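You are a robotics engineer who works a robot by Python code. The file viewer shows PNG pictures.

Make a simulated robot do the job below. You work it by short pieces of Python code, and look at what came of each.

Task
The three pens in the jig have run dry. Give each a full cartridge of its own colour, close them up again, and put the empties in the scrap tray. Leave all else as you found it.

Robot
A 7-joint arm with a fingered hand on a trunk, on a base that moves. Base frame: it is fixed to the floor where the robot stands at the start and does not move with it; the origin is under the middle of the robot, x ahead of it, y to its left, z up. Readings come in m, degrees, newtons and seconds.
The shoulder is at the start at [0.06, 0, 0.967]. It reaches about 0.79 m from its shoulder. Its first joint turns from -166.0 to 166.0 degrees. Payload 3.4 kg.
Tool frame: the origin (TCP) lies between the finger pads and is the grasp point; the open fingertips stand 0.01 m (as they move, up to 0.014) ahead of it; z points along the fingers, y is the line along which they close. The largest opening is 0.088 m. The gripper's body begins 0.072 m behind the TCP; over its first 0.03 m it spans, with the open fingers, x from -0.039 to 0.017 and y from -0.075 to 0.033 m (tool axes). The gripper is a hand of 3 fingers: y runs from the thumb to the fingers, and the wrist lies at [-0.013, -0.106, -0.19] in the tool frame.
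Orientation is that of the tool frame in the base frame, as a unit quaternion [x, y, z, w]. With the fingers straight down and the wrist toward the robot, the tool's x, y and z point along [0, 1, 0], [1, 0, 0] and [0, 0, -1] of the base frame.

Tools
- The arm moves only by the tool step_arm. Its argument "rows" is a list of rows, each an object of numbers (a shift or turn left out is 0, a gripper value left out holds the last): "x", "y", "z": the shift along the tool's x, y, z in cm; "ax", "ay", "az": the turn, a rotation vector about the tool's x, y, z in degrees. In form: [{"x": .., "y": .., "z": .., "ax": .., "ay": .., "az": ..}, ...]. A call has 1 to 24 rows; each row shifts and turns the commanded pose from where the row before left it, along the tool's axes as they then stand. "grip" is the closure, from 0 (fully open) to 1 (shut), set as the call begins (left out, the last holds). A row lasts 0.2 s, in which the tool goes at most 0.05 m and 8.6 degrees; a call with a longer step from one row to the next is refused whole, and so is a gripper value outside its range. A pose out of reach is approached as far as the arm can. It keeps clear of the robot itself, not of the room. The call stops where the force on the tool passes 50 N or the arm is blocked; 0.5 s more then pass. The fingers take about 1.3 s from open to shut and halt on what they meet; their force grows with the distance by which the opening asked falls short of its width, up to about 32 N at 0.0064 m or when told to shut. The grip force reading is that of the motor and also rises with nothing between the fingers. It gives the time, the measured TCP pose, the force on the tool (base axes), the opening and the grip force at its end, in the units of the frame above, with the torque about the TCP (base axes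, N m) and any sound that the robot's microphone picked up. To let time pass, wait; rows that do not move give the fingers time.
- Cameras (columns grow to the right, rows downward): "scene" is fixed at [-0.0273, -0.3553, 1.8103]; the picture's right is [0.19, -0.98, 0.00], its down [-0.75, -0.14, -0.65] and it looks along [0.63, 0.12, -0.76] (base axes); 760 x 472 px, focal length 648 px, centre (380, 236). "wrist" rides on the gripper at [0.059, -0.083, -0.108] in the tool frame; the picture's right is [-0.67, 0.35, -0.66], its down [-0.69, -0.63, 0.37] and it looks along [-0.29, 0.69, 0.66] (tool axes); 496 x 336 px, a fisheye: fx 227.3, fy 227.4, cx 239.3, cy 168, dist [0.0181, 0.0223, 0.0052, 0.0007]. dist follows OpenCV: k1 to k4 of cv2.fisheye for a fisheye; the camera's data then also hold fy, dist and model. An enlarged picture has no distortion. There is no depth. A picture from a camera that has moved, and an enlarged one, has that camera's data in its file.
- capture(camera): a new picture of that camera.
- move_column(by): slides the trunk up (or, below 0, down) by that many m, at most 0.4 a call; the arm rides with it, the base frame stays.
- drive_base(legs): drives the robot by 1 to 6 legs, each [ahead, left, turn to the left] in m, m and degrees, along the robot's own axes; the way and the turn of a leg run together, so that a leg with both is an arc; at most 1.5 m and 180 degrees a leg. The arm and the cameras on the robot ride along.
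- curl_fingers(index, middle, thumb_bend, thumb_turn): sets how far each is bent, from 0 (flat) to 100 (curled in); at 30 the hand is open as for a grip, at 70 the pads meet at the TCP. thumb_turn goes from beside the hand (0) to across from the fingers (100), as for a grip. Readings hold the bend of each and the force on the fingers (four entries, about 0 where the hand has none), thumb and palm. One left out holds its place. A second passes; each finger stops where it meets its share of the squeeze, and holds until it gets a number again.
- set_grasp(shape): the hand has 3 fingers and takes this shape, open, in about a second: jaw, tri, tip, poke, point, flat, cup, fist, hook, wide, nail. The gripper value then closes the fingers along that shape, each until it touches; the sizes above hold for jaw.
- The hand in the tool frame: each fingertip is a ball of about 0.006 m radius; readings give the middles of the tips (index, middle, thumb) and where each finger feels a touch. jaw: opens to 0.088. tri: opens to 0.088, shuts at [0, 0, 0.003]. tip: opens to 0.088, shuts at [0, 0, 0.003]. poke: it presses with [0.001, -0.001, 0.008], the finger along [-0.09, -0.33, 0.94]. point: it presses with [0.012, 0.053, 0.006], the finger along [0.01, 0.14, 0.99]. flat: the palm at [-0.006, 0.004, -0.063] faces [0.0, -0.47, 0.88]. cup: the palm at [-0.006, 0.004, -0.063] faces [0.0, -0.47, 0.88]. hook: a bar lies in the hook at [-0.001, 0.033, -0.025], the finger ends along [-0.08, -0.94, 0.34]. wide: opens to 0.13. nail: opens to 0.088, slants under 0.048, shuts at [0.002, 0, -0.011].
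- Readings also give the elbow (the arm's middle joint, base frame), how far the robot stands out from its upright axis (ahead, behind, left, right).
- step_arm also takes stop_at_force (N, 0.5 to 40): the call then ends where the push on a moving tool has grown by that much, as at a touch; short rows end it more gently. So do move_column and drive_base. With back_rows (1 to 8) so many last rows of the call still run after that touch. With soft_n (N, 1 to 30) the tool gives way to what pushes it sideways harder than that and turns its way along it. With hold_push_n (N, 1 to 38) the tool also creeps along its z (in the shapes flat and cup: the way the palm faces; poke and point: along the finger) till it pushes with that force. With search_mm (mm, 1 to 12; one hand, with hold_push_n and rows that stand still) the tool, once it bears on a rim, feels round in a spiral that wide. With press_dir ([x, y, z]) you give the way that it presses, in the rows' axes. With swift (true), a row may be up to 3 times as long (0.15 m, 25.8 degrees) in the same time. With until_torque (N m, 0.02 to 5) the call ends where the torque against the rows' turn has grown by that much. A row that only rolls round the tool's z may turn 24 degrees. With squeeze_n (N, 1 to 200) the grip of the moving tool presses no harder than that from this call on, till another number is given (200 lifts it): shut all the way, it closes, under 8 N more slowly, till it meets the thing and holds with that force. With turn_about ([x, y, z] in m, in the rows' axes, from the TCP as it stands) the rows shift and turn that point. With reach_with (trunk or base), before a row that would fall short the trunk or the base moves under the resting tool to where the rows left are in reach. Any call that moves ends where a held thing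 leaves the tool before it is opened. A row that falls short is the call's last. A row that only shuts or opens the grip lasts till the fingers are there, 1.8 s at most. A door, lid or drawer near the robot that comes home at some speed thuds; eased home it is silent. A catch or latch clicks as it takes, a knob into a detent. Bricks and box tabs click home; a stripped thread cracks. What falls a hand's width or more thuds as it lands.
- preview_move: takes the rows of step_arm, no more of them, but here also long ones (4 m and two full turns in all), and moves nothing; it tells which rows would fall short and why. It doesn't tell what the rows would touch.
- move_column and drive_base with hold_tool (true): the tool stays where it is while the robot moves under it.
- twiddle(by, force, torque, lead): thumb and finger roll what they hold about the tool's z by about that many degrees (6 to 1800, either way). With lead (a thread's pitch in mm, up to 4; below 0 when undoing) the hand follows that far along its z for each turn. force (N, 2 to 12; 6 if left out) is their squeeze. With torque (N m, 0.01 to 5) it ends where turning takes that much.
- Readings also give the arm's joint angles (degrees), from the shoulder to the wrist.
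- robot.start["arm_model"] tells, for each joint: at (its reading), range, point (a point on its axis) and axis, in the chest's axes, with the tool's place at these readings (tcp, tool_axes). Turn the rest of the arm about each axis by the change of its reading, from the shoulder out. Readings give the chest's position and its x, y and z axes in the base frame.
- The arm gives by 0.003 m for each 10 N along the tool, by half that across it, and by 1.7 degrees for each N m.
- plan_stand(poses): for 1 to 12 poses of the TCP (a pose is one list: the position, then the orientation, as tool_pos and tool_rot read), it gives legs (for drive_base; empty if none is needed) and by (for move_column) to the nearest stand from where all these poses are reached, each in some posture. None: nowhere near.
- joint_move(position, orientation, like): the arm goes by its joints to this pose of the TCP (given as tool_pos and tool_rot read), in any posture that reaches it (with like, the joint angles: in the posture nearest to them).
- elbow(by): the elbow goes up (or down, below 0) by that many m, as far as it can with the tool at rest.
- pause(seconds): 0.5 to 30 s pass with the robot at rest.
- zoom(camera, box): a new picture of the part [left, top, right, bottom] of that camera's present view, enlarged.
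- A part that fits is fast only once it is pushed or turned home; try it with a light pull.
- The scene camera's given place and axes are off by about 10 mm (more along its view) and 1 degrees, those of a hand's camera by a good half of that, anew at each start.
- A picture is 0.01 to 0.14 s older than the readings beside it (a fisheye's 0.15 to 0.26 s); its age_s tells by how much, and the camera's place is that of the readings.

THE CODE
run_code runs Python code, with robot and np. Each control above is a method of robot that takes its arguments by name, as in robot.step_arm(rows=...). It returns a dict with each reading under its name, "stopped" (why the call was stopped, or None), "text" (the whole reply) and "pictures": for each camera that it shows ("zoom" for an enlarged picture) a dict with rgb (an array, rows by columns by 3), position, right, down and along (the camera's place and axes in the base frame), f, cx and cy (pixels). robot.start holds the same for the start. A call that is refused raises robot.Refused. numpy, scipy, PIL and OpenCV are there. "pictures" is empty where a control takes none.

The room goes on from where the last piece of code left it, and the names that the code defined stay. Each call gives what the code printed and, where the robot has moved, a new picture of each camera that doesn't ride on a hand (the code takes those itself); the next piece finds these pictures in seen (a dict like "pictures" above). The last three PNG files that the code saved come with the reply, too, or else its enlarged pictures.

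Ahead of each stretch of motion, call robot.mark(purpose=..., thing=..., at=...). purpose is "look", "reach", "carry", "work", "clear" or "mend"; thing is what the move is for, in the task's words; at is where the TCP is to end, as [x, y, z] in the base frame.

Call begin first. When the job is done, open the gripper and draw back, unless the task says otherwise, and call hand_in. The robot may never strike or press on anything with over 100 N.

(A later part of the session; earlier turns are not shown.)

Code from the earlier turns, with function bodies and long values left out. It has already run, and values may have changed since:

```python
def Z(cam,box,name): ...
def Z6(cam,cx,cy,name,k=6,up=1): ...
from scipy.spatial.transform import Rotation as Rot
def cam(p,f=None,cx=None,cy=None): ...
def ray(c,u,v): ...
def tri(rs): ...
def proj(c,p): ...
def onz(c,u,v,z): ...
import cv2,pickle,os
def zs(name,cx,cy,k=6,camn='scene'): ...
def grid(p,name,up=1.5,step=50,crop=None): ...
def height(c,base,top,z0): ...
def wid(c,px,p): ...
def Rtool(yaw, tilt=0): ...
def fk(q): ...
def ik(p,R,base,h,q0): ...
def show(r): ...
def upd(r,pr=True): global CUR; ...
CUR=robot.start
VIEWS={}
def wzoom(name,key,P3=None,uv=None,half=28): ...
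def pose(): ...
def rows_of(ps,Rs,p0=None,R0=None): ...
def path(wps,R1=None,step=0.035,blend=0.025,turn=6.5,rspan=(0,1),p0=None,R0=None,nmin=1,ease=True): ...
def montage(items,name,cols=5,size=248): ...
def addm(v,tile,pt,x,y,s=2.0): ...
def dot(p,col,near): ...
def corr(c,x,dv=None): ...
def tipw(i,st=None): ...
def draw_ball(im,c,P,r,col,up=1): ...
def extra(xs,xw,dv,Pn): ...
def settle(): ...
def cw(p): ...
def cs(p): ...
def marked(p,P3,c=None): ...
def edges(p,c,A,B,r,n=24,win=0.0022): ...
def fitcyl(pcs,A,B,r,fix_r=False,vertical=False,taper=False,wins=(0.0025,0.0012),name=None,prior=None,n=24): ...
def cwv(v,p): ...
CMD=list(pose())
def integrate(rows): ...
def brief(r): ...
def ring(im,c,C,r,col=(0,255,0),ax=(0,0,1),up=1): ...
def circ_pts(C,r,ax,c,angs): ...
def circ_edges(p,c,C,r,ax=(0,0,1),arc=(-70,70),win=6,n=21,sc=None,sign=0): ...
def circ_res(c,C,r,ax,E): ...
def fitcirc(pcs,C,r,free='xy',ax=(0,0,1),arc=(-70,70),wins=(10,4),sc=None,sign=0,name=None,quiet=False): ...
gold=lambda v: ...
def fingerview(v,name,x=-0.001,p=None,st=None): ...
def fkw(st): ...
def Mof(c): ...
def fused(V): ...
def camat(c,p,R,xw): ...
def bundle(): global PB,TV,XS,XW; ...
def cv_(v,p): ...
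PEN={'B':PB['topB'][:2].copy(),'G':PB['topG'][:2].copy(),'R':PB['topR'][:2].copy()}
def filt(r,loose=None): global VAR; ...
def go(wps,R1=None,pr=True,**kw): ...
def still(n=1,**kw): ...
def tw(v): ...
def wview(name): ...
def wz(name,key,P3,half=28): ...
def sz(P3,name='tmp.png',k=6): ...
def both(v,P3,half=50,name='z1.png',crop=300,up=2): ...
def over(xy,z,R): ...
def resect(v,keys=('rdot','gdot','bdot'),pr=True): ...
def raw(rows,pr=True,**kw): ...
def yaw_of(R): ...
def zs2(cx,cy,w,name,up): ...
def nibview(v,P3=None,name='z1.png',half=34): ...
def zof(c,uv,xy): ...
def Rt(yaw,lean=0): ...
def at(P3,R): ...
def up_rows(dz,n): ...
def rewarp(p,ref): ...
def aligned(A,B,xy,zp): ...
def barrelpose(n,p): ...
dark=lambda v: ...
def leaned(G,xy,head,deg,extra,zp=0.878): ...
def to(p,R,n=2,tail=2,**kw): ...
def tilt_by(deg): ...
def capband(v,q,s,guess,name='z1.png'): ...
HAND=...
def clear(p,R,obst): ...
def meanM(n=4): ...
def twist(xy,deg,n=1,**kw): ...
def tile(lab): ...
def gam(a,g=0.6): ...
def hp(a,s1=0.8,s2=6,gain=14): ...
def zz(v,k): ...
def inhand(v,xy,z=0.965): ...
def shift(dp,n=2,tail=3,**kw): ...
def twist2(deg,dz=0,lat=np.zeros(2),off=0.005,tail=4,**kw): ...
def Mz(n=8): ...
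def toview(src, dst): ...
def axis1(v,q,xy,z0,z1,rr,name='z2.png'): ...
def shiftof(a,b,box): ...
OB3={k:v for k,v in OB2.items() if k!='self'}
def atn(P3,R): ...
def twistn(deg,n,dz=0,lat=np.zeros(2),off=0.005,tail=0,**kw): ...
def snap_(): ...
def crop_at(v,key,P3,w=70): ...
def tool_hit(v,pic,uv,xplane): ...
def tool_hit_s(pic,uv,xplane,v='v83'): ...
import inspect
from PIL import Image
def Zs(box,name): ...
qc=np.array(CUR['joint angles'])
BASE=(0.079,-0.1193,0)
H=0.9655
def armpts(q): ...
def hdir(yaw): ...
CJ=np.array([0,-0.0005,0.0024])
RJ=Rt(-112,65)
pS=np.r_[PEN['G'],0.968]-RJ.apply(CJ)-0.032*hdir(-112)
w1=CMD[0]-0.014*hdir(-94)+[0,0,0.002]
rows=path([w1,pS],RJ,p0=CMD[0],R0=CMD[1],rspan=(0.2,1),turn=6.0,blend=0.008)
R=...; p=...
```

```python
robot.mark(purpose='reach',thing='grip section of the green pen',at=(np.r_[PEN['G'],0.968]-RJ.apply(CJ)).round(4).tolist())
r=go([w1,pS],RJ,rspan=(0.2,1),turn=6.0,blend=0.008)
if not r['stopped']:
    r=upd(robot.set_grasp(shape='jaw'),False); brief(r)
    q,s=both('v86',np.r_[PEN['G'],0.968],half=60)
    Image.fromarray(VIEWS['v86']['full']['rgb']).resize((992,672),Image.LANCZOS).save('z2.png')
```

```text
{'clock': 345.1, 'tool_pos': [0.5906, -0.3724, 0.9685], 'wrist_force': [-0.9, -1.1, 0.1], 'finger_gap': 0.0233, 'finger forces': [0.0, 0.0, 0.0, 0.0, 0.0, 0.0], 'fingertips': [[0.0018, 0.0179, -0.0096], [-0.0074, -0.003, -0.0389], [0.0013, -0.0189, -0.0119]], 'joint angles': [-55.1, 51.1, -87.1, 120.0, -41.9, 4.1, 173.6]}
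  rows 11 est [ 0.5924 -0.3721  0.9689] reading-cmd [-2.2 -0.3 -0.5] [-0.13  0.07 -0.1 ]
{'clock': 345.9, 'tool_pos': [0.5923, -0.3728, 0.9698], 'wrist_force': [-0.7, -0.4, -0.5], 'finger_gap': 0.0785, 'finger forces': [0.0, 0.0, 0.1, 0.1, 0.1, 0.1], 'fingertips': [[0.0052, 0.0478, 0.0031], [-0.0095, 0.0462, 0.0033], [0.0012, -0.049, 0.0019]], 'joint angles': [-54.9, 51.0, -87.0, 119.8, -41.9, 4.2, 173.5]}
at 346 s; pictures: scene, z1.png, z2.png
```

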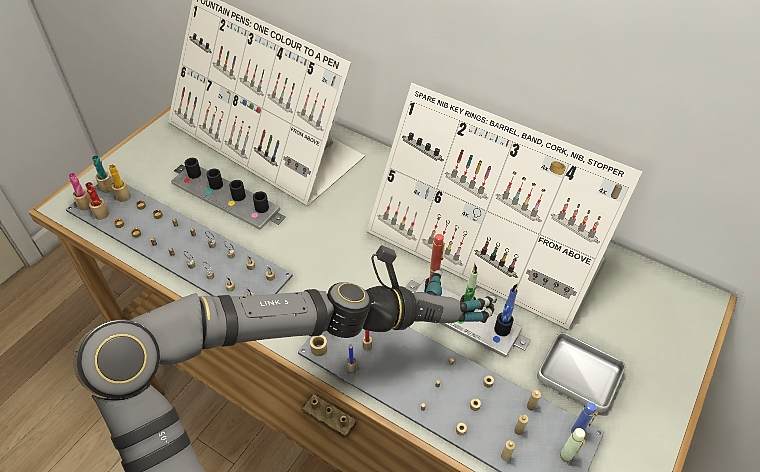

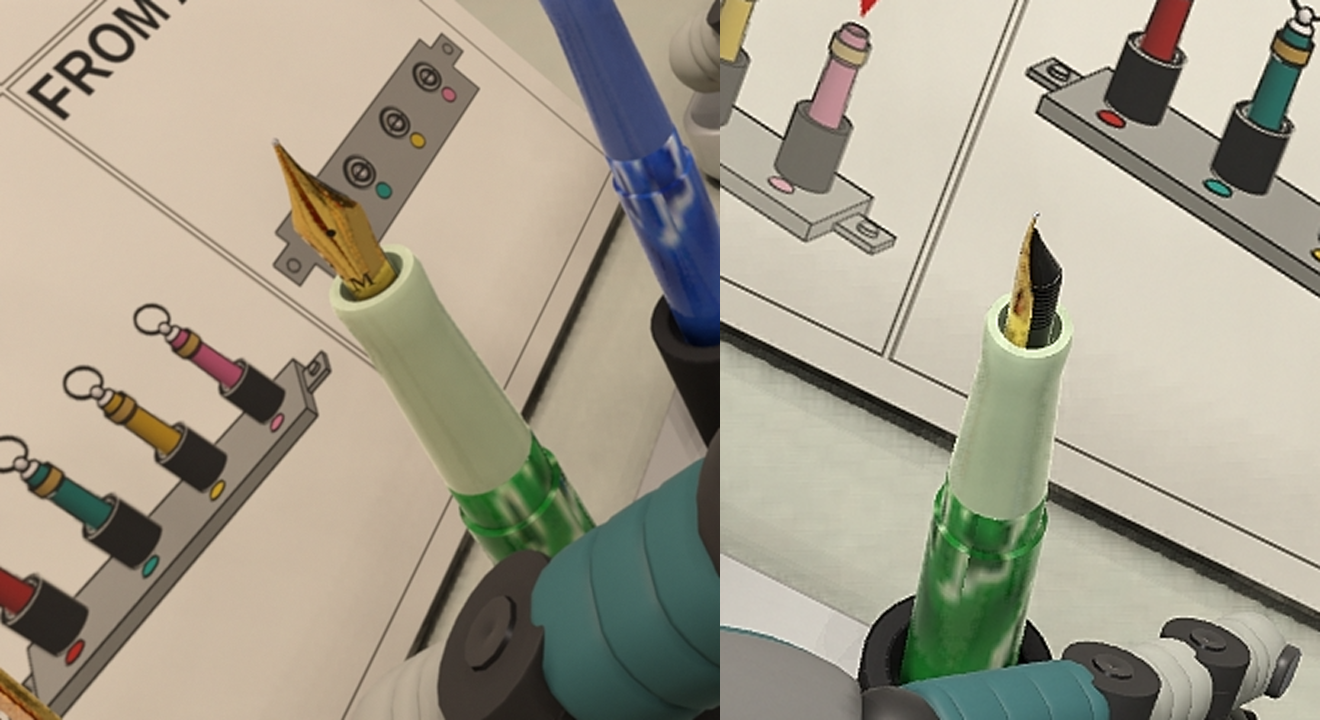

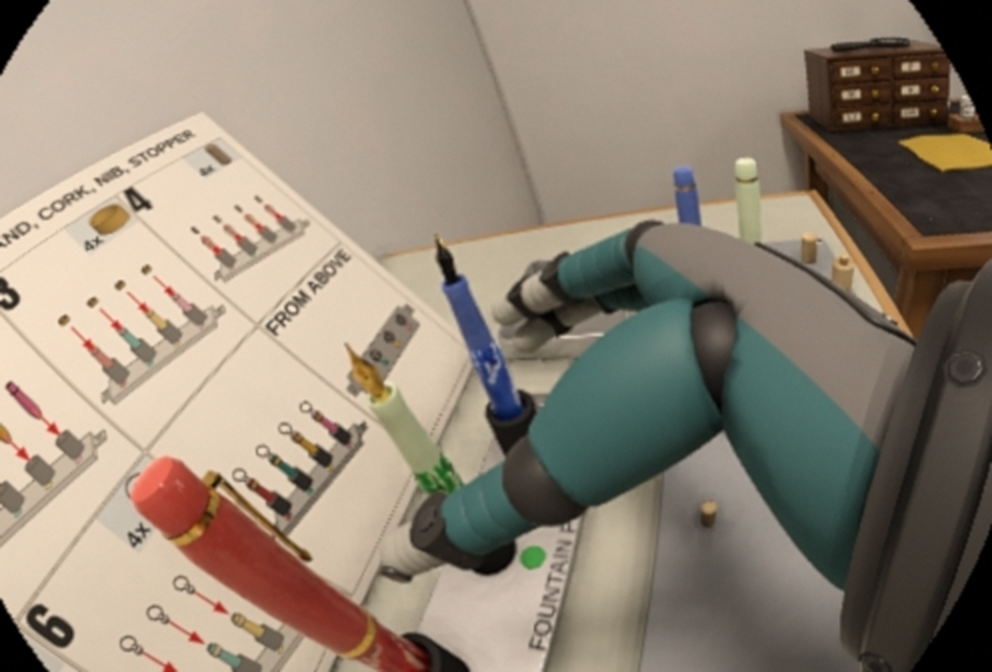

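```python
resect('v86'); print('inhand',inhand('v86',PEN['G'],0.968),'want',np.round(RJ.inv().apply(np.r_[PEN['G'],0.968]-pS)*1000,2))
a=axis1('v86',q,PEN['G'],0.943,0.966,(0.0067,0.0055)); print('edge',a,inhand('v86',a,0.968))
pJ=np.r_[PEN['G'],0.967]-RJ.apply(CJ)
def screw(p,R,xy,deg,dz,n):
    Pv=np.r_[xy,0]; ps,Rs=[],[]
    for x in np.arange(1,n+1)/n:
        dR=Rot.from_euler('z',deg*x,degrees=True); ps.append(Pv+dR.apply(p-Pv)+[0,0,dz*x]); Rs.append(dR*R)
    return ps,Rs
ps,Rs=screw(pJ-[0,0,0.018],RJ,PEN['G'],32,0,6)
rows=rows_of([pJ,pJ-[0,0,0.018]]+ps,[RJ,RJ]+Rs,CMD[0],CMD[1]); print(robot.preview_move(rows=rows)['text']); print(CUR['text'])
```

```text
resect ['gdot'] [ 0.5931 -0.3721  0.9693] [ 0.9  0.4 -0. ] [ 0.01 -0.02  0.  ] res [-0.5  0.3]
inhand [13.25 -0.56 31.27] want [13.52 -0.5  31.4 ]
fit [ 0.6242 -0.3847  0.943 ] [ 0.6242 -0.3847  0.966 ] dia mm [13.2393 11.2548] n 48 inl 42 tilt [0. 0.]
edge [ 0.6242 -0.3847] [13.1  -0.12 30.96]
every row is in reach
fingertips at the last pose, as now bent (base frame): [[0.635, -0.433, 0.954], [0.63, -0.434, 0.941], [0.615, -0.336, 0.95]]
clock: 345.9
tool_pos: [0.5923, -0.3728, 0.9698]
tool_rot: [0.828, -0.161, 0.527, 0.104]
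wrist_force: [-0.7, -0.4, -0.5]
moment: [-0.01, 0.01, 0.0]
finger_gap: 0.0785
grasp_force: 0.1
shape: jaw
bend: [32.0, 34.0, 34.0, 97.0]
finger forces: [0.0, 0.0, 0.1, 0.1, 0.1, 0.1]
fingertips: [[0.0052, 0.0478, 0.0031], [-0.0095, 0.0462, 0.0033], [0.0012, -0.049, 0.0019]]
joint angles: [-54.9, 51.0, -87.0, 119.8, -41.9, 4.2, 173.5]
elbow: [0.2819, 0.0293, 1.129]
trunk travel left (down, up): [-0.439, 0.151]
robot x, y, heading: [0.0797, -0.1176, -0.0]
stands out: [0.543, 0.276, 0.27, 0.308]
chest position: [0.0789, -0.119, 0.9651]
chest axes: [[1.0, 0.0, 0.0002], [0.0, 1.0, -0.0006], [-0.0002, 0.0006, 1.0]]
at 346 s; pictures: scene, z2.png
```

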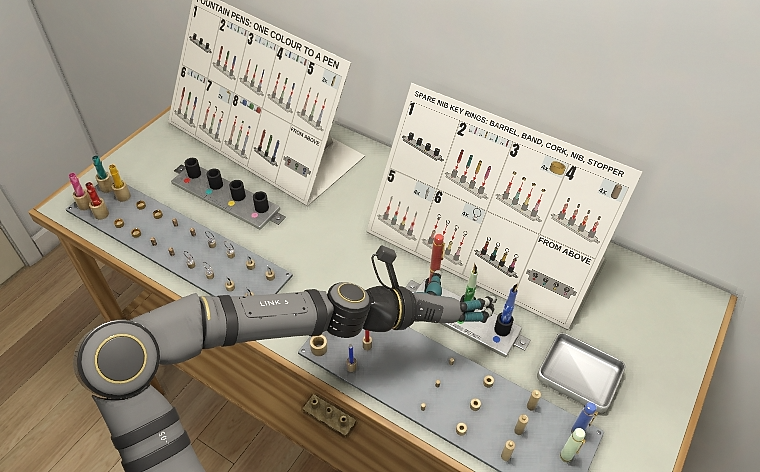

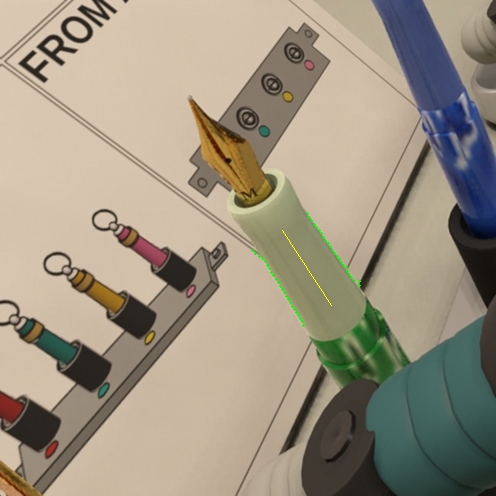

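```python
pJ=np.r_[PEN['G'],0.967]-RJ.apply(CJ)-0.0004*hdir(-112)
r=go([pJ],RJ,step=0.009,head=1,tail=2,grip=0.7,stop_at_force=4)
q,s=both('v87',np.r_[PEN['G'],0.962],half=60)
resect('v87'); print('inhand',inhand('v87',PEN['G'],0.967)); brief(upd(robot.step_arm(rows=[{}]),False)) if False else None
```

```text
{'clock': 349.4, 'tool_pos': [0.6219, -0.3828, 0.9687], 'wrist_force': [-0.6, 0.5, 0.7], 'mean force': [0.19, 0.35, 0.24], 'finger_gap': 0.0238, 'finger forces': [0.0, 0.0, 0.0, 0.0, 0.0, 0.0], 'fingertips': [[0.0051, 0.0185, 0.0036], [-0.0089, 0.0185, 0.0029], [-0.0006, -0.0196, 0.0026]], 'joint angles': [-47.4, 51.5, -81.6, 111.7, -32.8, 6.4, 164.6]}
  rows 8 est [ 0.6221 -0.3837  0.9682] reading-cmd [-0.2  1.1  0.7] [-0.13  0.07 -0.1 ]
resect ['gdot'] [ 0.6228 -0.3831  0.9684] [ 0.7  0.4 -0.1] [ 0.01 -0.02 -0.  ] res [-0.4  0.3]
inhand [-0.34  0.48  2.62]
at 349 s; pictures: scene, z1.png
```

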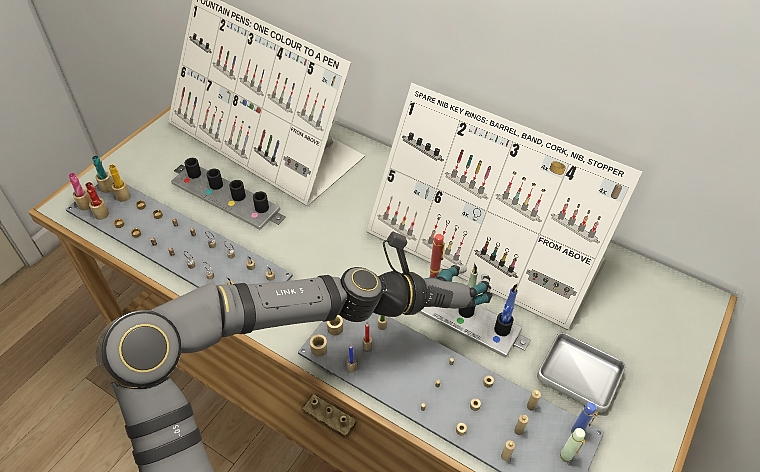

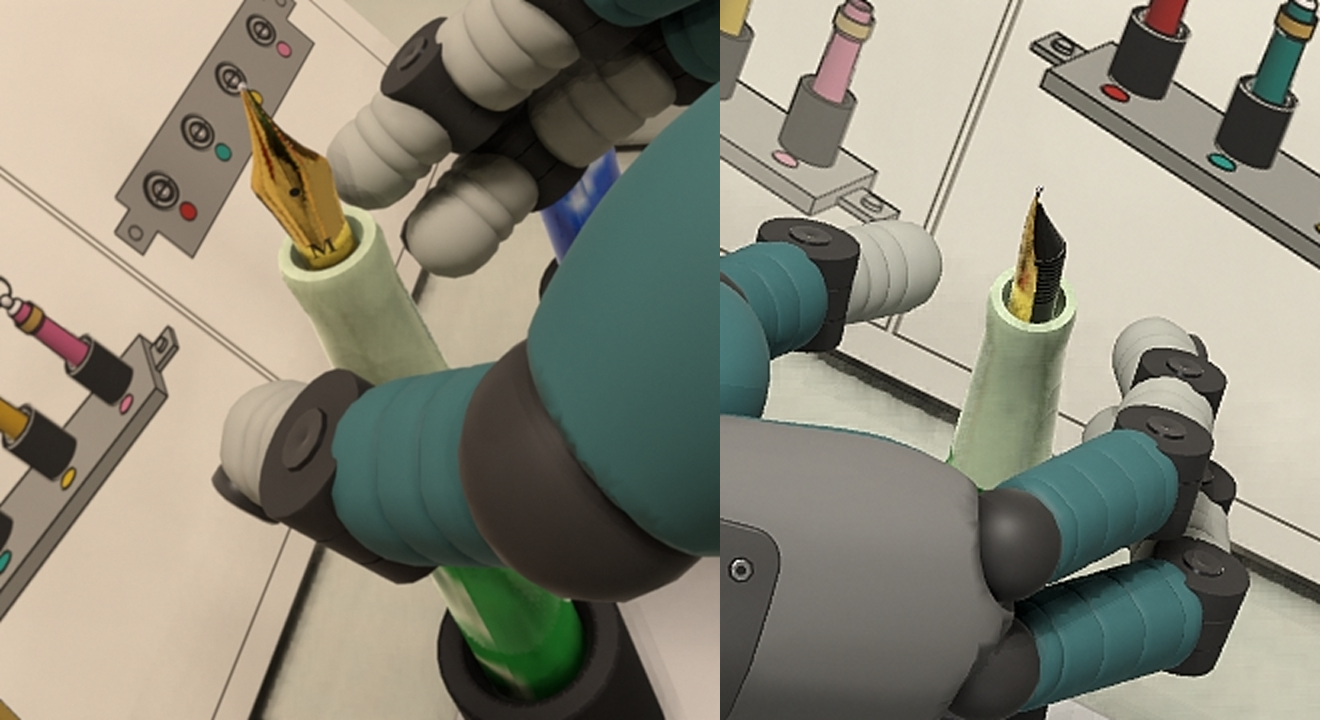

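```python
def rep(r):
    ft=np.round(np.array(r['fingertips'])*1000,1).tolist()
    print(r['clock'],np.round(r['tool_pos'],4).tolist(),'yaw%.1f'%yaw_of(Rot.from_quat(r['tool_rot'])),'F',r.get('mean force') or r['wrist_force'],'M',r['moment'],'ff',r['finger forces'],'gf',r['grasp_force'],'tips',ft,r.get('heard') or '',r['stopped'] or '')
robot.mark(purpose='work',thing='grip section of the green pen',at=CMD[0].round(4).tolist())
r=raw([{}]*4,pr=False,grip=1.0,squeeze_n=200); rep(r); print(r['text'])
```

```text
351.1 [0.6238, -0.3842, 0.9687] yaw-112.1 F [1.34, -1.84, 0.35] M [-0.06, 0.08, 0.03] ff [19.5, 12.9, 0.1, 0.0, 30.3, 0.0] gf 31.3 tips [[4.9, 7.4, 4.5], [-11.2, 8.9, 3.0], [1.8, -8.5, 2.0]]  
clock: 351.1
tool_pos: [0.6238, -0.3842, 0.9687]
tool_rot: [0.829, -0.161, 0.526, 0.104]
wrist_force: [5.5, -3.1, 1.2]
mean force: [1.34, -1.84, 0.35]
moment: [-0.06, 0.08, 0.03]
finger_gap: 0.0022
grasp_force: 31.3
shape: jaw
bend: [68.0, 67.0, 68.0, 100.0]
finger forces: [19.5, 12.9, 0.1, 0.0, 30.3, 0.0]
fingertips: [[0.0049, 0.0074, 0.0045], [-0.0112, 0.0089, 0.003], [0.0018, -0.0085, 0.002]]
touch: [[0.0057, 0.006, 0.0009], [-0.0109, 0.0058, 0.0028], [-0.0005, -0.0048, 0.0012]]
joint angles: [-47.0, 51.5, -81.3, 111.3, -32.9, 6.4, 164.5]
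elbow: [0.3054, 0.0099, 1.1208]
joints allow a turn about the tool's z of: [270.0, -190.0]
trunk travel left (down, up): [-0.439, 0.151]
robot x, y, heading: [0.0798, -0.1176, -0.0]
stands out: [0.561, 0.276, 0.27, 0.298]
chest position: [0.0795, -0.1195, 0.9651]
chest axes: [[1.0, 0.0, -0.0004], [0.0, 1.0, -0.0002], [0.0004, 0.0002, 1.0]]
at 351 s; pictures: scene
```

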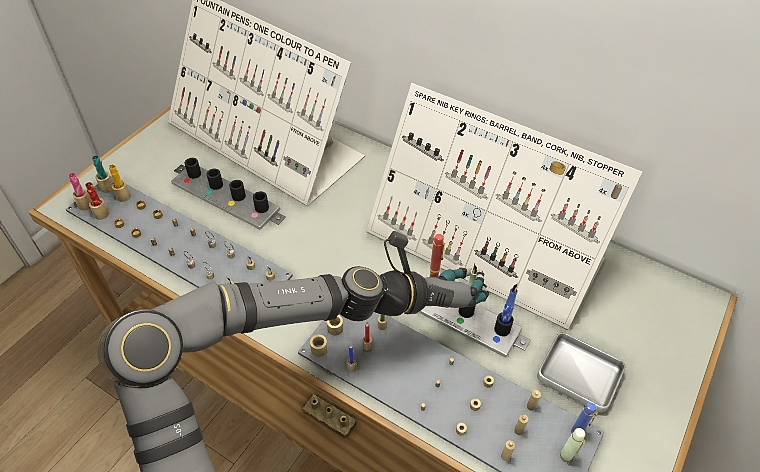

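```python
r=raw([{}]*2,pr=False); rep(r); print(r['touch'])
q,s=both('v88',np.r_[PEN['G'],0.962],half=60)
resect('v88'); print('inhand',inhand('v88',PEN['G'],0.967))
```

```text
351.9 [0.6238, -0.3842, 0.9685] yaw-112.1 F [4.13, -3.31, 1.18] M [0.01, 0.06, -0.01] ff [20.5, 12.7, 0.0, 0.0, 30.6, 0.1] gf 32.0 tips [[4.9, 7.4, 4.5], [-8.2, 8.3, 2.4], [1.8, -8.5, 2.0]]  
[[0.0049, 0.005, 0.0014], [-0.0092, 0.0065, 0.0036], [0.0001, -0.0056, 0.0009]]
resect ['gdot'] [ 0.6248 -0.3842  0.9687] [ 2.1 -0.2  0.2] [-0.   -0.05 -0.  ] res [-1.2  0.2]
inhand [-1.58  0.23  0.72]
at 352 s; pictures: scene, z1.png
```

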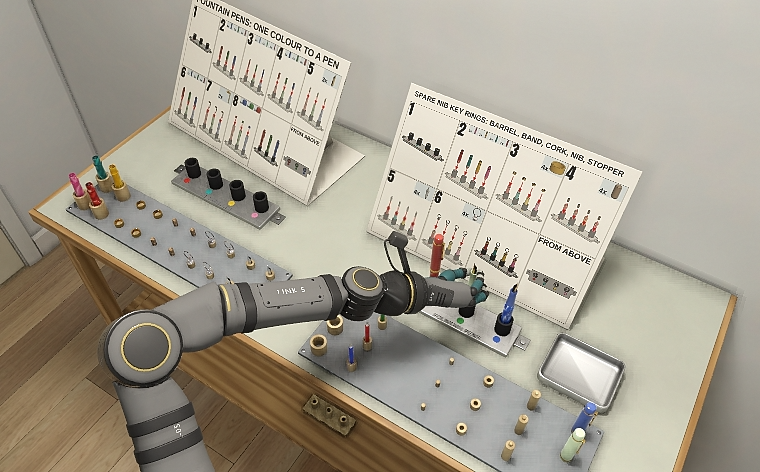

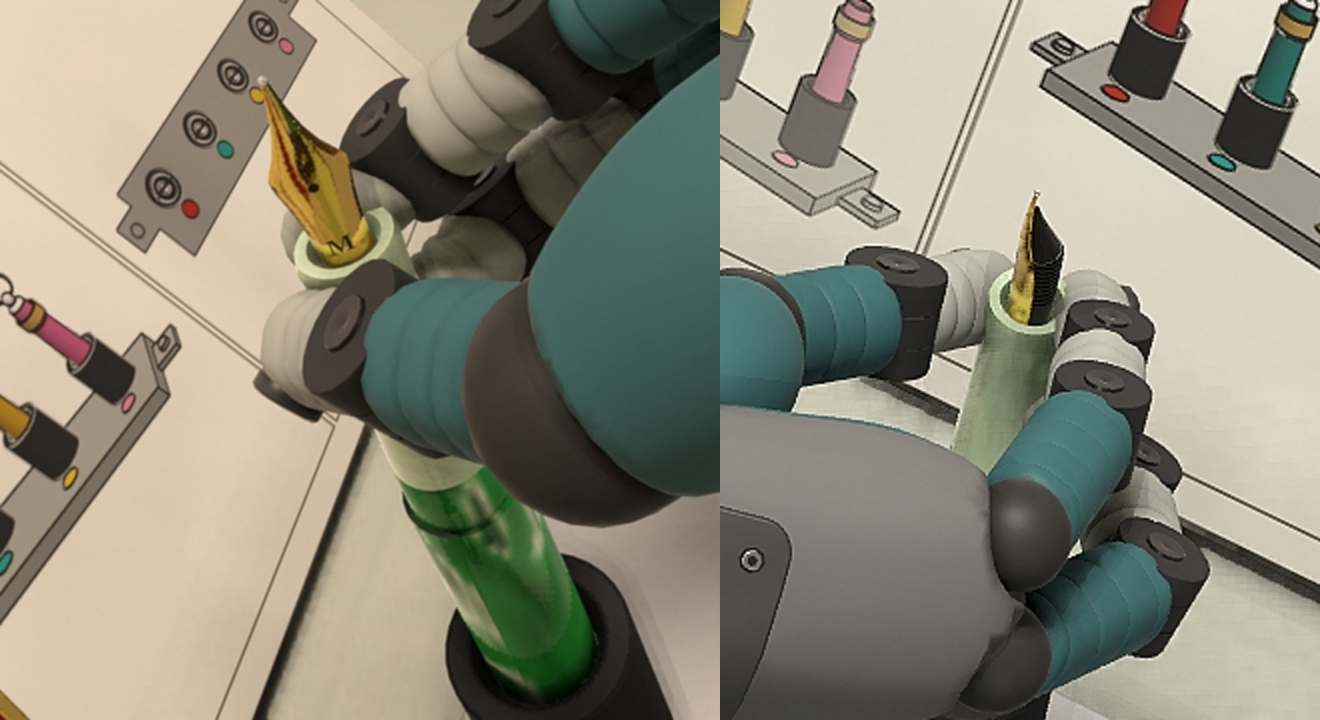

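```python
ty=CMD[1].apply([0,1,0])
r=shift(-0.004*ty-0.001*hdir(-112),n=2,tail=4,pr=False); rep(r)
print('Fy',np.dot(r.get('mean force') or r['wrist_force'],ty),'Fh',np.dot(r.get('mean force') or r['wrist_force'],hdir(-112)))
```

```text
353.1 [0.6245, -0.3844, 0.9683] yaw-112.2 F [4.71, -9.25, -0.09] M [0.02, 0.05, -0.01] ff [23.1, 13.8, 0.1, 0.1, 28.6, 0.0] gf 32.1 tips [[4.9, 7.4, 4.5], [-7.4, 10.3, 3.1], [0.6, -6.9, 1.9]]  
Fy 6.809303056089418 Fh 7.832146944106755
at 353 s; pictures: scene
```

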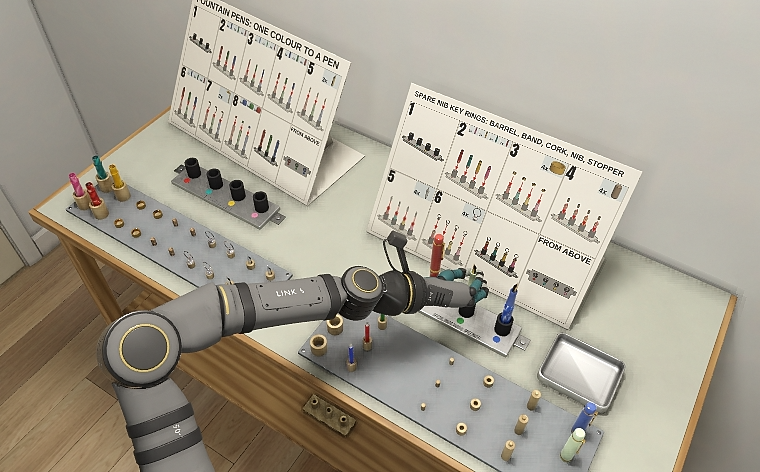

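```python
q89,s89=both('v89',np.r_[PEN['G'],0.962],half=60)
resect('v89'); print('inhand',inhand('v89',PEN['G'],0.967))
s88=VIEWS['v88']['scene']
a=s88['rgb'].astype(np.float32); b=s89['rgb'].astype(np.float32)
print(s88['f'],s88['cx'],s88['cy'],s89['cx'],s89['cy'])
Image.fromarray(np.hstack([s88['rgb'],s89['rgb']])).save('z2.png')
def sh(a,b,box):
    x0,y0,x1,y1=box; A=cv2.cvtColor(a[y0:y1,x0:x1],cv2.COLOR_RGB2GRAY); B=cv2.cvtColor(b,cv2.COLOR_RGB2GRAY)
    m=cv2.matchTemplate(B[max(y0-15,0):y1+15,max(x0-15,0):x1+15],A,cv2.TM_CCOEFF_NORMED); _,mx,_,l=cv2.minMaxLoc(m)
    def sub(v,i): return 0 if i==0 or i==len(v)-1 else 0.5*(v[i-1]-v[i+1])/(v[i-1]-2*v[i]+v[i+1])
    return round(l[0]+sub(m[l[1]],l[0])-min(15,x0),2),round(l[1]+sub(m[:,l[0]],l[1])-min(15,y0),2),round(mx,2)
print(VIEWS['v88']['crop'])
```

```text
resect ['gdot'] [ 0.6248 -0.3825  0.9686] [ 1.5 -0.5  0.3] [-0.01 -0.04  0.  ] res [-0.9 -0.1]
inhand [-1.16  1.83  1.23]
3888.8 -179.9 -9.6 -179.9 -9.6
(230, 56, 2.0)
at 353 s; pictures: z1.png, z2.png
```

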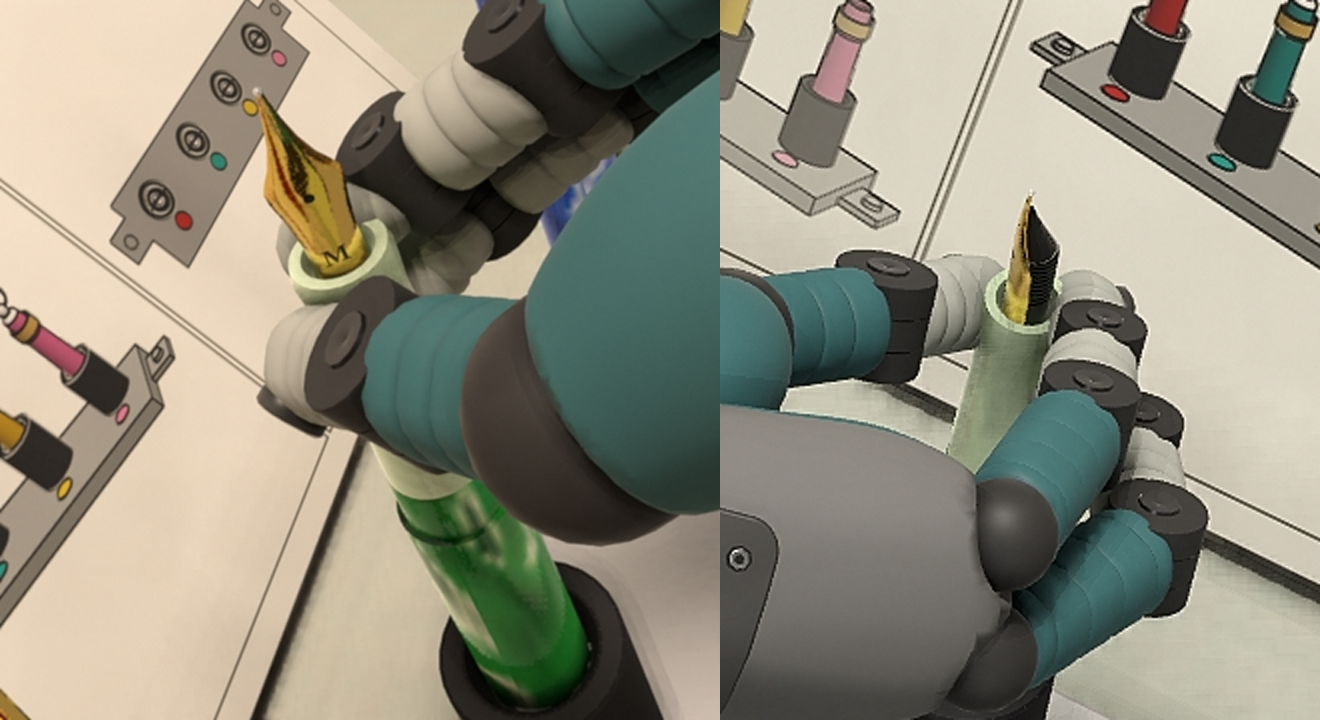

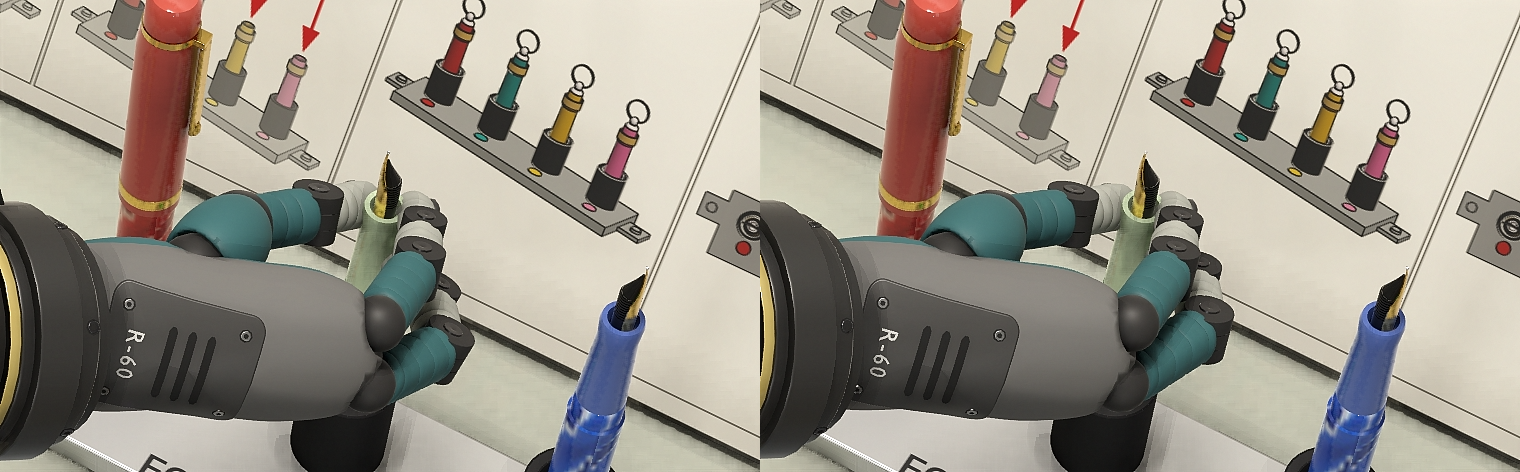

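```python
hd=hdir(-112)
def comp(r):
    F=np.array(r.get('mean force') or r['wrist_force']); return 't %.1f Fh %.1f Fy %.1f Fz %.1f'%(r['clock'],F@hd,F@ty,F[2])+' z %.4f'%r['tool_pos'][2]+' ff '+str([r['finger forces'][i] for i in (0,1,4)])+' M '+str(r['moment'])+' tips '+str(np.round(np.array(r['fingertips'])*1000,1).tolist())
r=shift(0.004*ty+[0,0,-0.005],n=1,tail=2,pr=False); print(comp(r))
for i in range(3):
    r=raw([{}]*3,pr=False); print(comp(r))
```

```text
t 353.8 Fh 7.7 Fy 2.1 Fz 7.1 z 0.9668 ff [22.1, 13.1, 31.1] M [0.01, 0.05, 0.01] tips [[6.9, 6.8, 3.5], [-7.4, 10.3, 3.1], [1.5, -8.8, 2.2]]
t 354.5 Fh 7.6 Fy 2.1 Fz 7.9 z 0.9669 ff [20.0, 12.5, 29.5] M [-0.11, 0.1, 0.03] tips [[6.9, 6.8, 3.5], [-8.9, 10.6, 3.2], [1.3, -8.7, 1.3]]
t 355.2 Fh 8.0 Fy 1.8 Fz 7.7 z 0.9667 ff [20.2, 12.7, 30.0] M [-0.1, 0.09, 0.01] tips [[6.9, 6.8, 3.5], [-8.7, 10.6, 2.8], [1.3, -8.7, 1.3]]
t 355.9 Fh 8.1 Fy 1.6 Fz 7.8 z 0.9668 ff [20.2, 12.7, 30.0] M [-0.05, 0.1, 0.02] tips [[6.9, 6.8, 3.5], [-8.7, 10.6, 2.8], [1.3, -8.7, 1.3]]
at 356 s; pictures: scene
```

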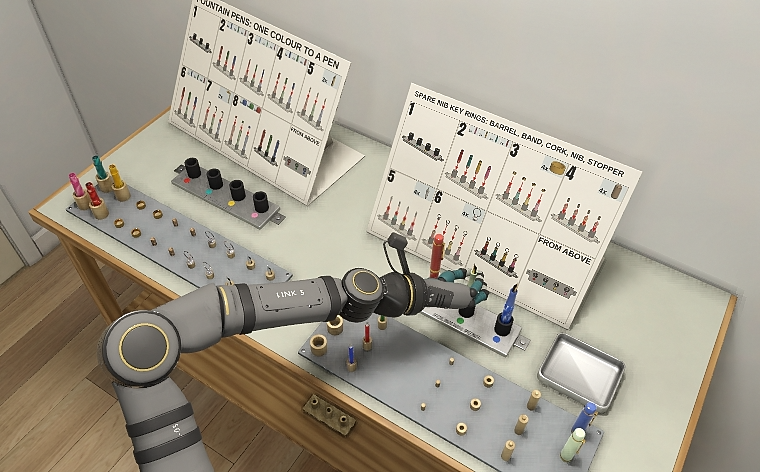

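```python
robot.mark(purpose='work',thing='grip section of the green pen',at=(CMD[0]-[0,0,0.012]).round(4).tolist())
last=7.8
for i in range(4):
    r=shift([0,0,-0.004],n=1,tail=3,pr=False); print(comp(r),r.get('heard'))
    F=np.array(r.get('mean force') or r['wrist_force'])
    if F[2]<last+2.5 or F[2]>27 or r['finger forces'][4]<20: break
    last=F[2]
q,s=both('v90',np.r_[PEN['G'],0.962],half=60)
resect('v90'); print('inhand',inhand('v90',PEN['G'],0.96), CMD[0])
```

```text
t 356.8 Fh 8.8 Fy 2.1 Fz 16.5 z 0.9645 ff [21.4, 13.7, 31.5] M [-0.11, 0.1, 0.03] tips [[6.9, 6.8, 3.5], [-8.7, 10.6, 2.8], [3.2, -8.1, 2.3]] None
t 357.7 Fh 9.5 Fy 2.0 Fz 21.3 z 0.9625 ff [22.5, 13.8, 31.8] M [-0.19, 0.1, 0.0] tips [[6.9, 6.8, 3.5], [-8.7, 10.6, 2.8], [5.0, -7.9, 2.0]] None
t 358.6 Fh 8.5 Fy 1.7 Fz 26.2 z 0.9604 ff [22.1, 14.5, 32.0] M [-0.22, 0.08, 0.04] tips [[6.9, 6.8, 3.5], [-8.7, 10.6, 2.8], [5.6, -7.6, 1.8]] None
t 359.5 Fh 9.4 Fy 2.3 Fz 29.7 z 0.9590 ff [22.9, 15.0, 31.8] M [-0.27, 0.13, 0.01] tips [[6.9, 6.8, 3.5], [-8.7, 10.6, 2.8], [7.4, -6.9, 0.8]] None
resect ['gdot'] [ 0.6237 -0.3856  0.954 ] [ 2.  -1.7  1. ] [-0.03 -0.04  0.  ] res [-1.2 -0.6]
inhand [ 5.64 -1.39 -2.05] [ 0.6212 -0.3833  0.9472]
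at 360 s; pictures: scene, z1.png
```

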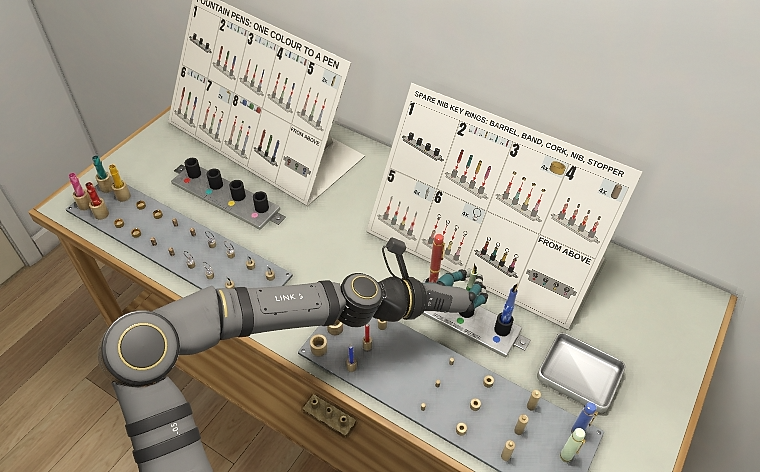

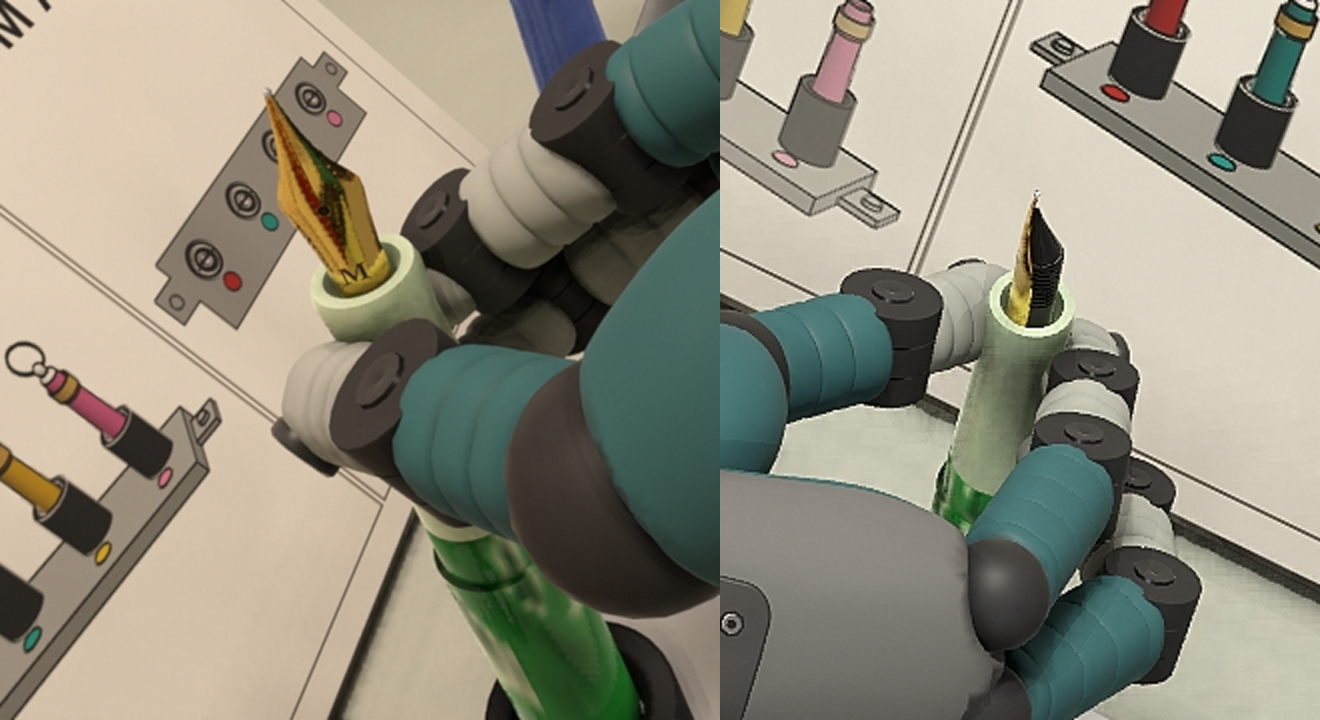

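```python
def Maxis(n=4,xy=None):
    xy=PEN['G'] if xy is None else xy
    ms=[];Fs=[]
    for i in range(n):
        r=raw([{}]*2,pr=False); F=np.array(r.get('mean force') or r['wrist_force']); d=np.array(r['tool_pos'])[:2]-xy
        ms.append(r['moment'][2]+d[0]*F[1]-d[1]*F[0]); Fs.append(F)
    return round(float(np.mean(ms)),3),np.round(ms,2).tolist(),np.round(np.mean(Fs,0),1).tolist(),r
def stroke(xy,deg,n,dz=0,tail=1,**kw):
    ps,Rs=screw(CMD[0],CMD[1],xy,deg,dz,n)
    return raw(rows_of(ps,Rs,CMD[0],CMD[1])+[{}]*tail,pr=False,**kw)
r=shift([0,0,0.0135],n=2,tail=2,pr=False); rep(r)
print(Maxis(2)[:3])
ps,Rs=screw(CMD[0],CMD[1],PEN['G'],20,0,3); robot.mark(purpose='work',thing='grip section of the green pen',at=ps[-1].round(4).tolist())
r=stroke(PEN['G'],20,3); rep(r); m=Maxis(3); print(m[:3]); rep(m[3])
q,s=both('v91',np.r_[PEN['G'],0.962],half=60)
```

```text
360.4 [0.6232, -0.3837, 0.9625] yaw-112.0 F [5.77, -4.58, 5.66] M [-0.14, 0.15, 0.01] ff [22.0, 15.0, 0.0, 0.0, 31.6, 0.0] gf 32.0 tips [[6.9, 6.8, 3.5], [-9.0, 10.7, 2.9], [5.7, -6.7, 2.1]]  
(-0.007, [-0.02, 0.0], [6.2, -4.7, 3.9])
362.5 [0.6246, -0.3846, 0.9615] yaw-91.9 F [7.2, -3.7, 2.4] M [-0.18, 0.1, 0.01] ff [19.8, 12.9, 0.0, 0.1, 28.4, 0.0] gf 31.6 tips [[4.7, 6.7, 3.7], [-8.4, 9.5, 3.0], [5.7, -6.7, 2.1]]  
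(-0.008, [0.0, -0.02, -0.01], [7.0, -3.7, 3.2])
364.2 [0.6245, -0.3846, 0.9615] yaw-91.8 F [7.24, -3.55, 3.21] M [-0.2, 0.11, -0.01] ff [19.7, 12.9, 0.0, 0.0, 28.7, 0.0] gf 31.9 tips [[6.1, 7.0, 3.8], [-8.4, 9.5, 3.0], [5.7, -6.7, 2.1]]
at 364 s; pictures: scene, z1.png
```

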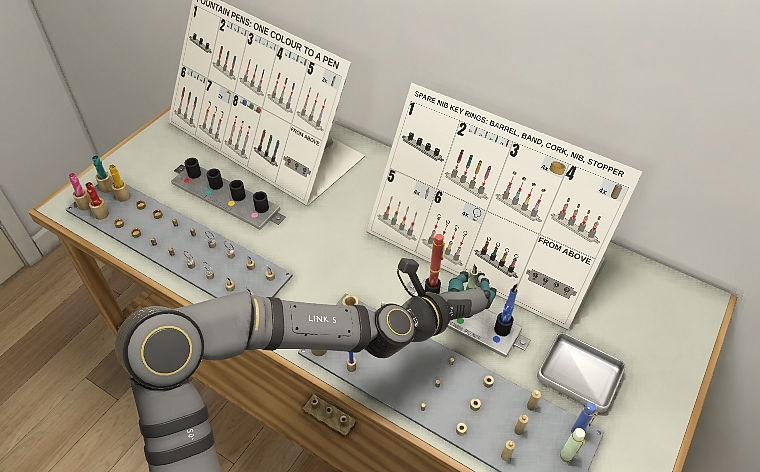

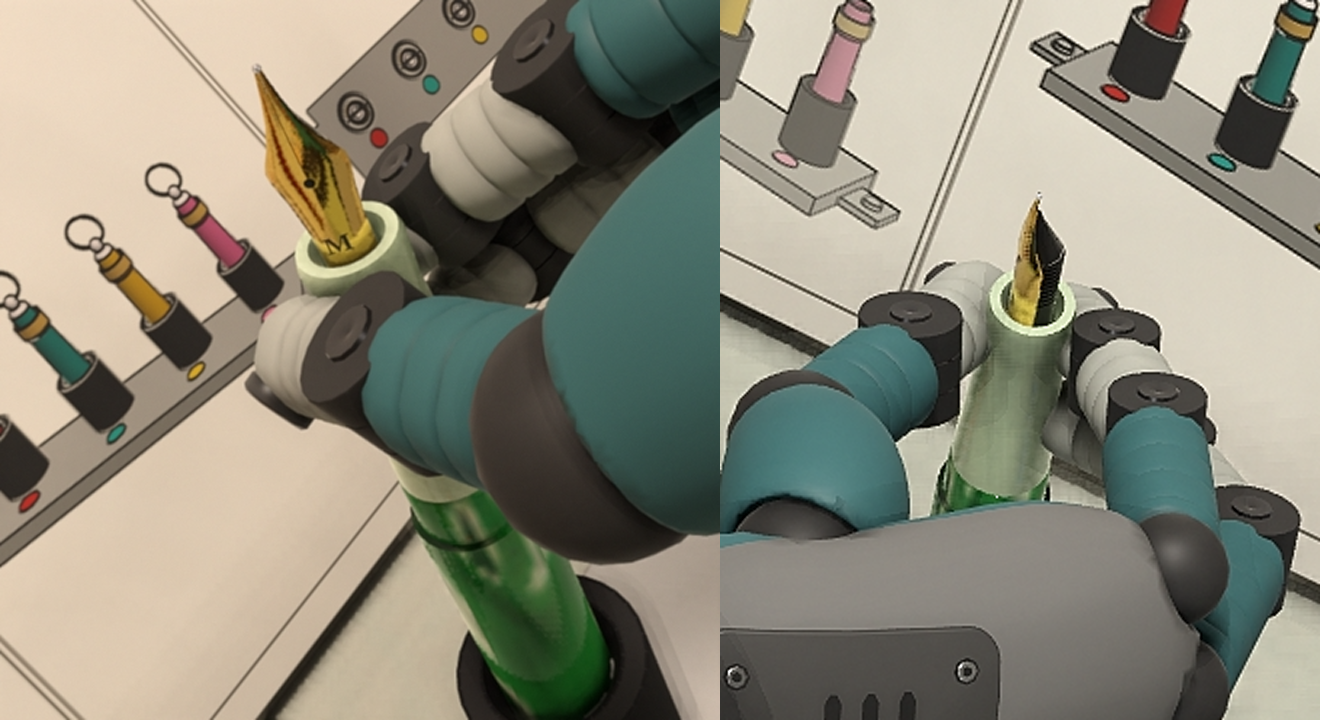

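```python
def tilesz(vs,P3,w=50,h=90,k=5,name='z2.png'):
    out=[]
    for v in vs:
        s=VIEWS[v]['scene']; u,vv=proj(cs(s),P3); u,vv=int(round(u)),int(round(vv))
        out.append(cv2.resize(s['rgb'][max(vv-h,0):vv+h,u-w:u+w],(2*w*k//2,2*h*k//2*1),interpolation=cv2.INTER_CUBIC))
    Image.fromarray(np.hstack(out)).save(name)
tilesz(['v86','v87','v88','v90','v91'],np.r_[PEN['G'],0.965],w=45,h=95,k=7)
ims=[]
for v in ['v87','v88','v90','v91']:
    q_=VIEWS[v]['zooms']['a'] if isinstance(VIEWS[v]['zooms']['a'],dict) else VIEWS[v]['zooms']['a'][0]
    ims.append(cv2.resize(q_['rgb'][280:496,220:440],(380,380),interpolation=cv2.INTER_CUBIC))
Image.fromarray(np.hstack(ims)).save('z3.png')
```

```text
at 364 s; pictures: z2.png, z3.png
```

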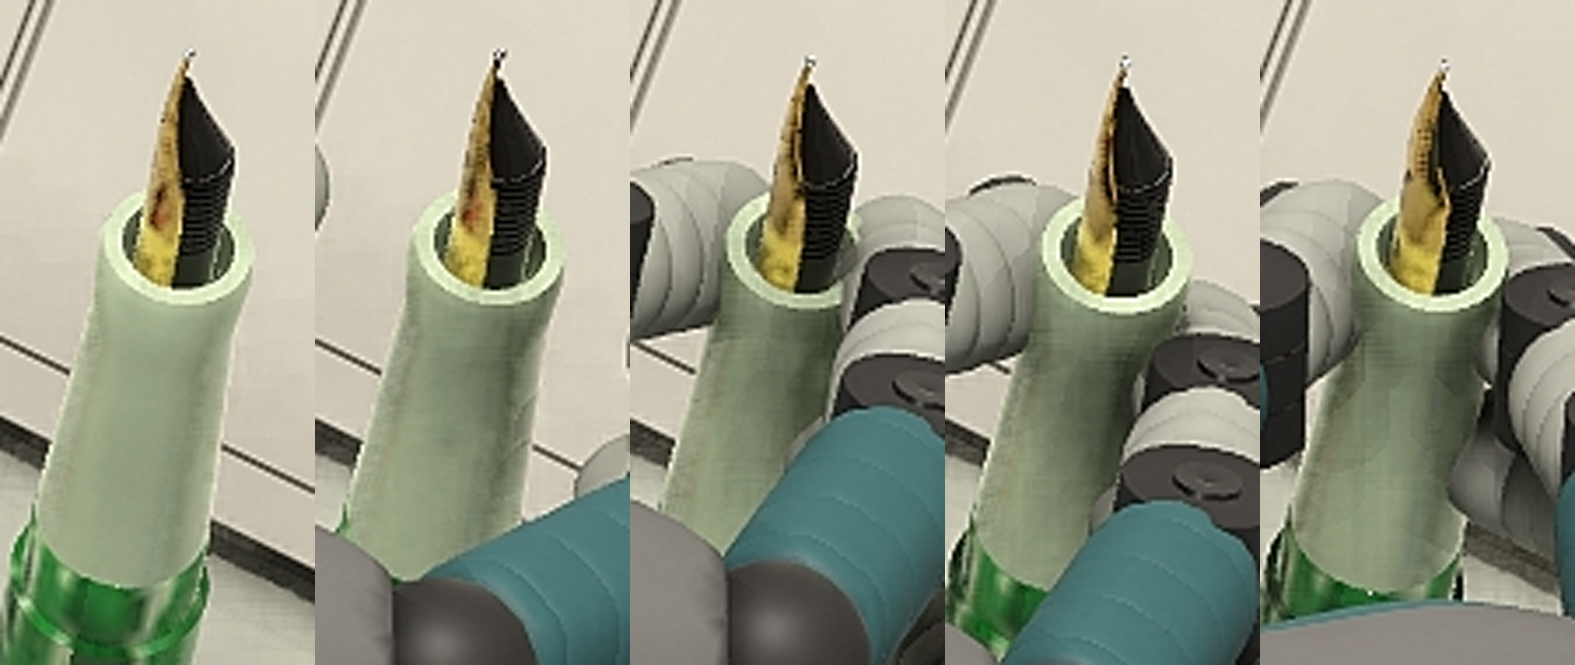

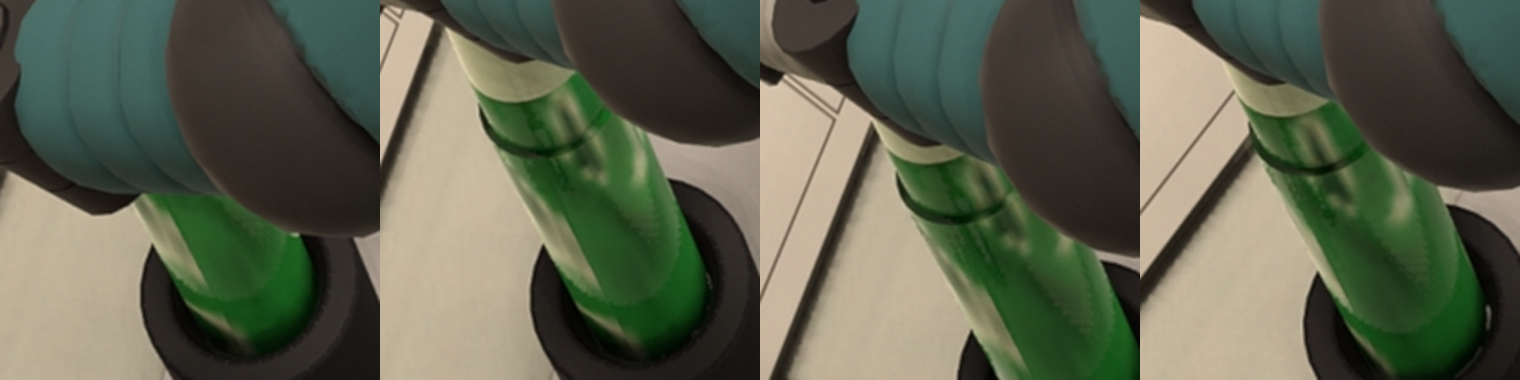

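```python
hd=hdir(-92); ty=CMD[1].apply([0,1,0])
robot.mark(purpose='work',thing='grip section of the green pen',at=(CMD[0]+[0,0,0.012]).round(4).tolist())
r=shift(np.array([0,0,0.012]),n=2,tail=3,pr=False); print(comp(r),r.get('heard'))
q,s=both('v92',np.r_[PEN['G'],0.962],half=60)
tilesz(['v86','v91','v92'],np.r_[PEN['G'],0.965],w=45,h=95,k=7)
```

```text
t 365.8 Fh 9.7 Fy 2.6 Fz -1.7 z 0.9734 ff [3.5, 6.3, 1.7] M [-0.07, 0.06, 0.01] tips [[3.8, -0.2, 1.2], [-6.2, 2.4, 1.5], [9.1, 1.1, -0.7]] pop
at 366 s; pictures: scene, z1.png, z2.png
```

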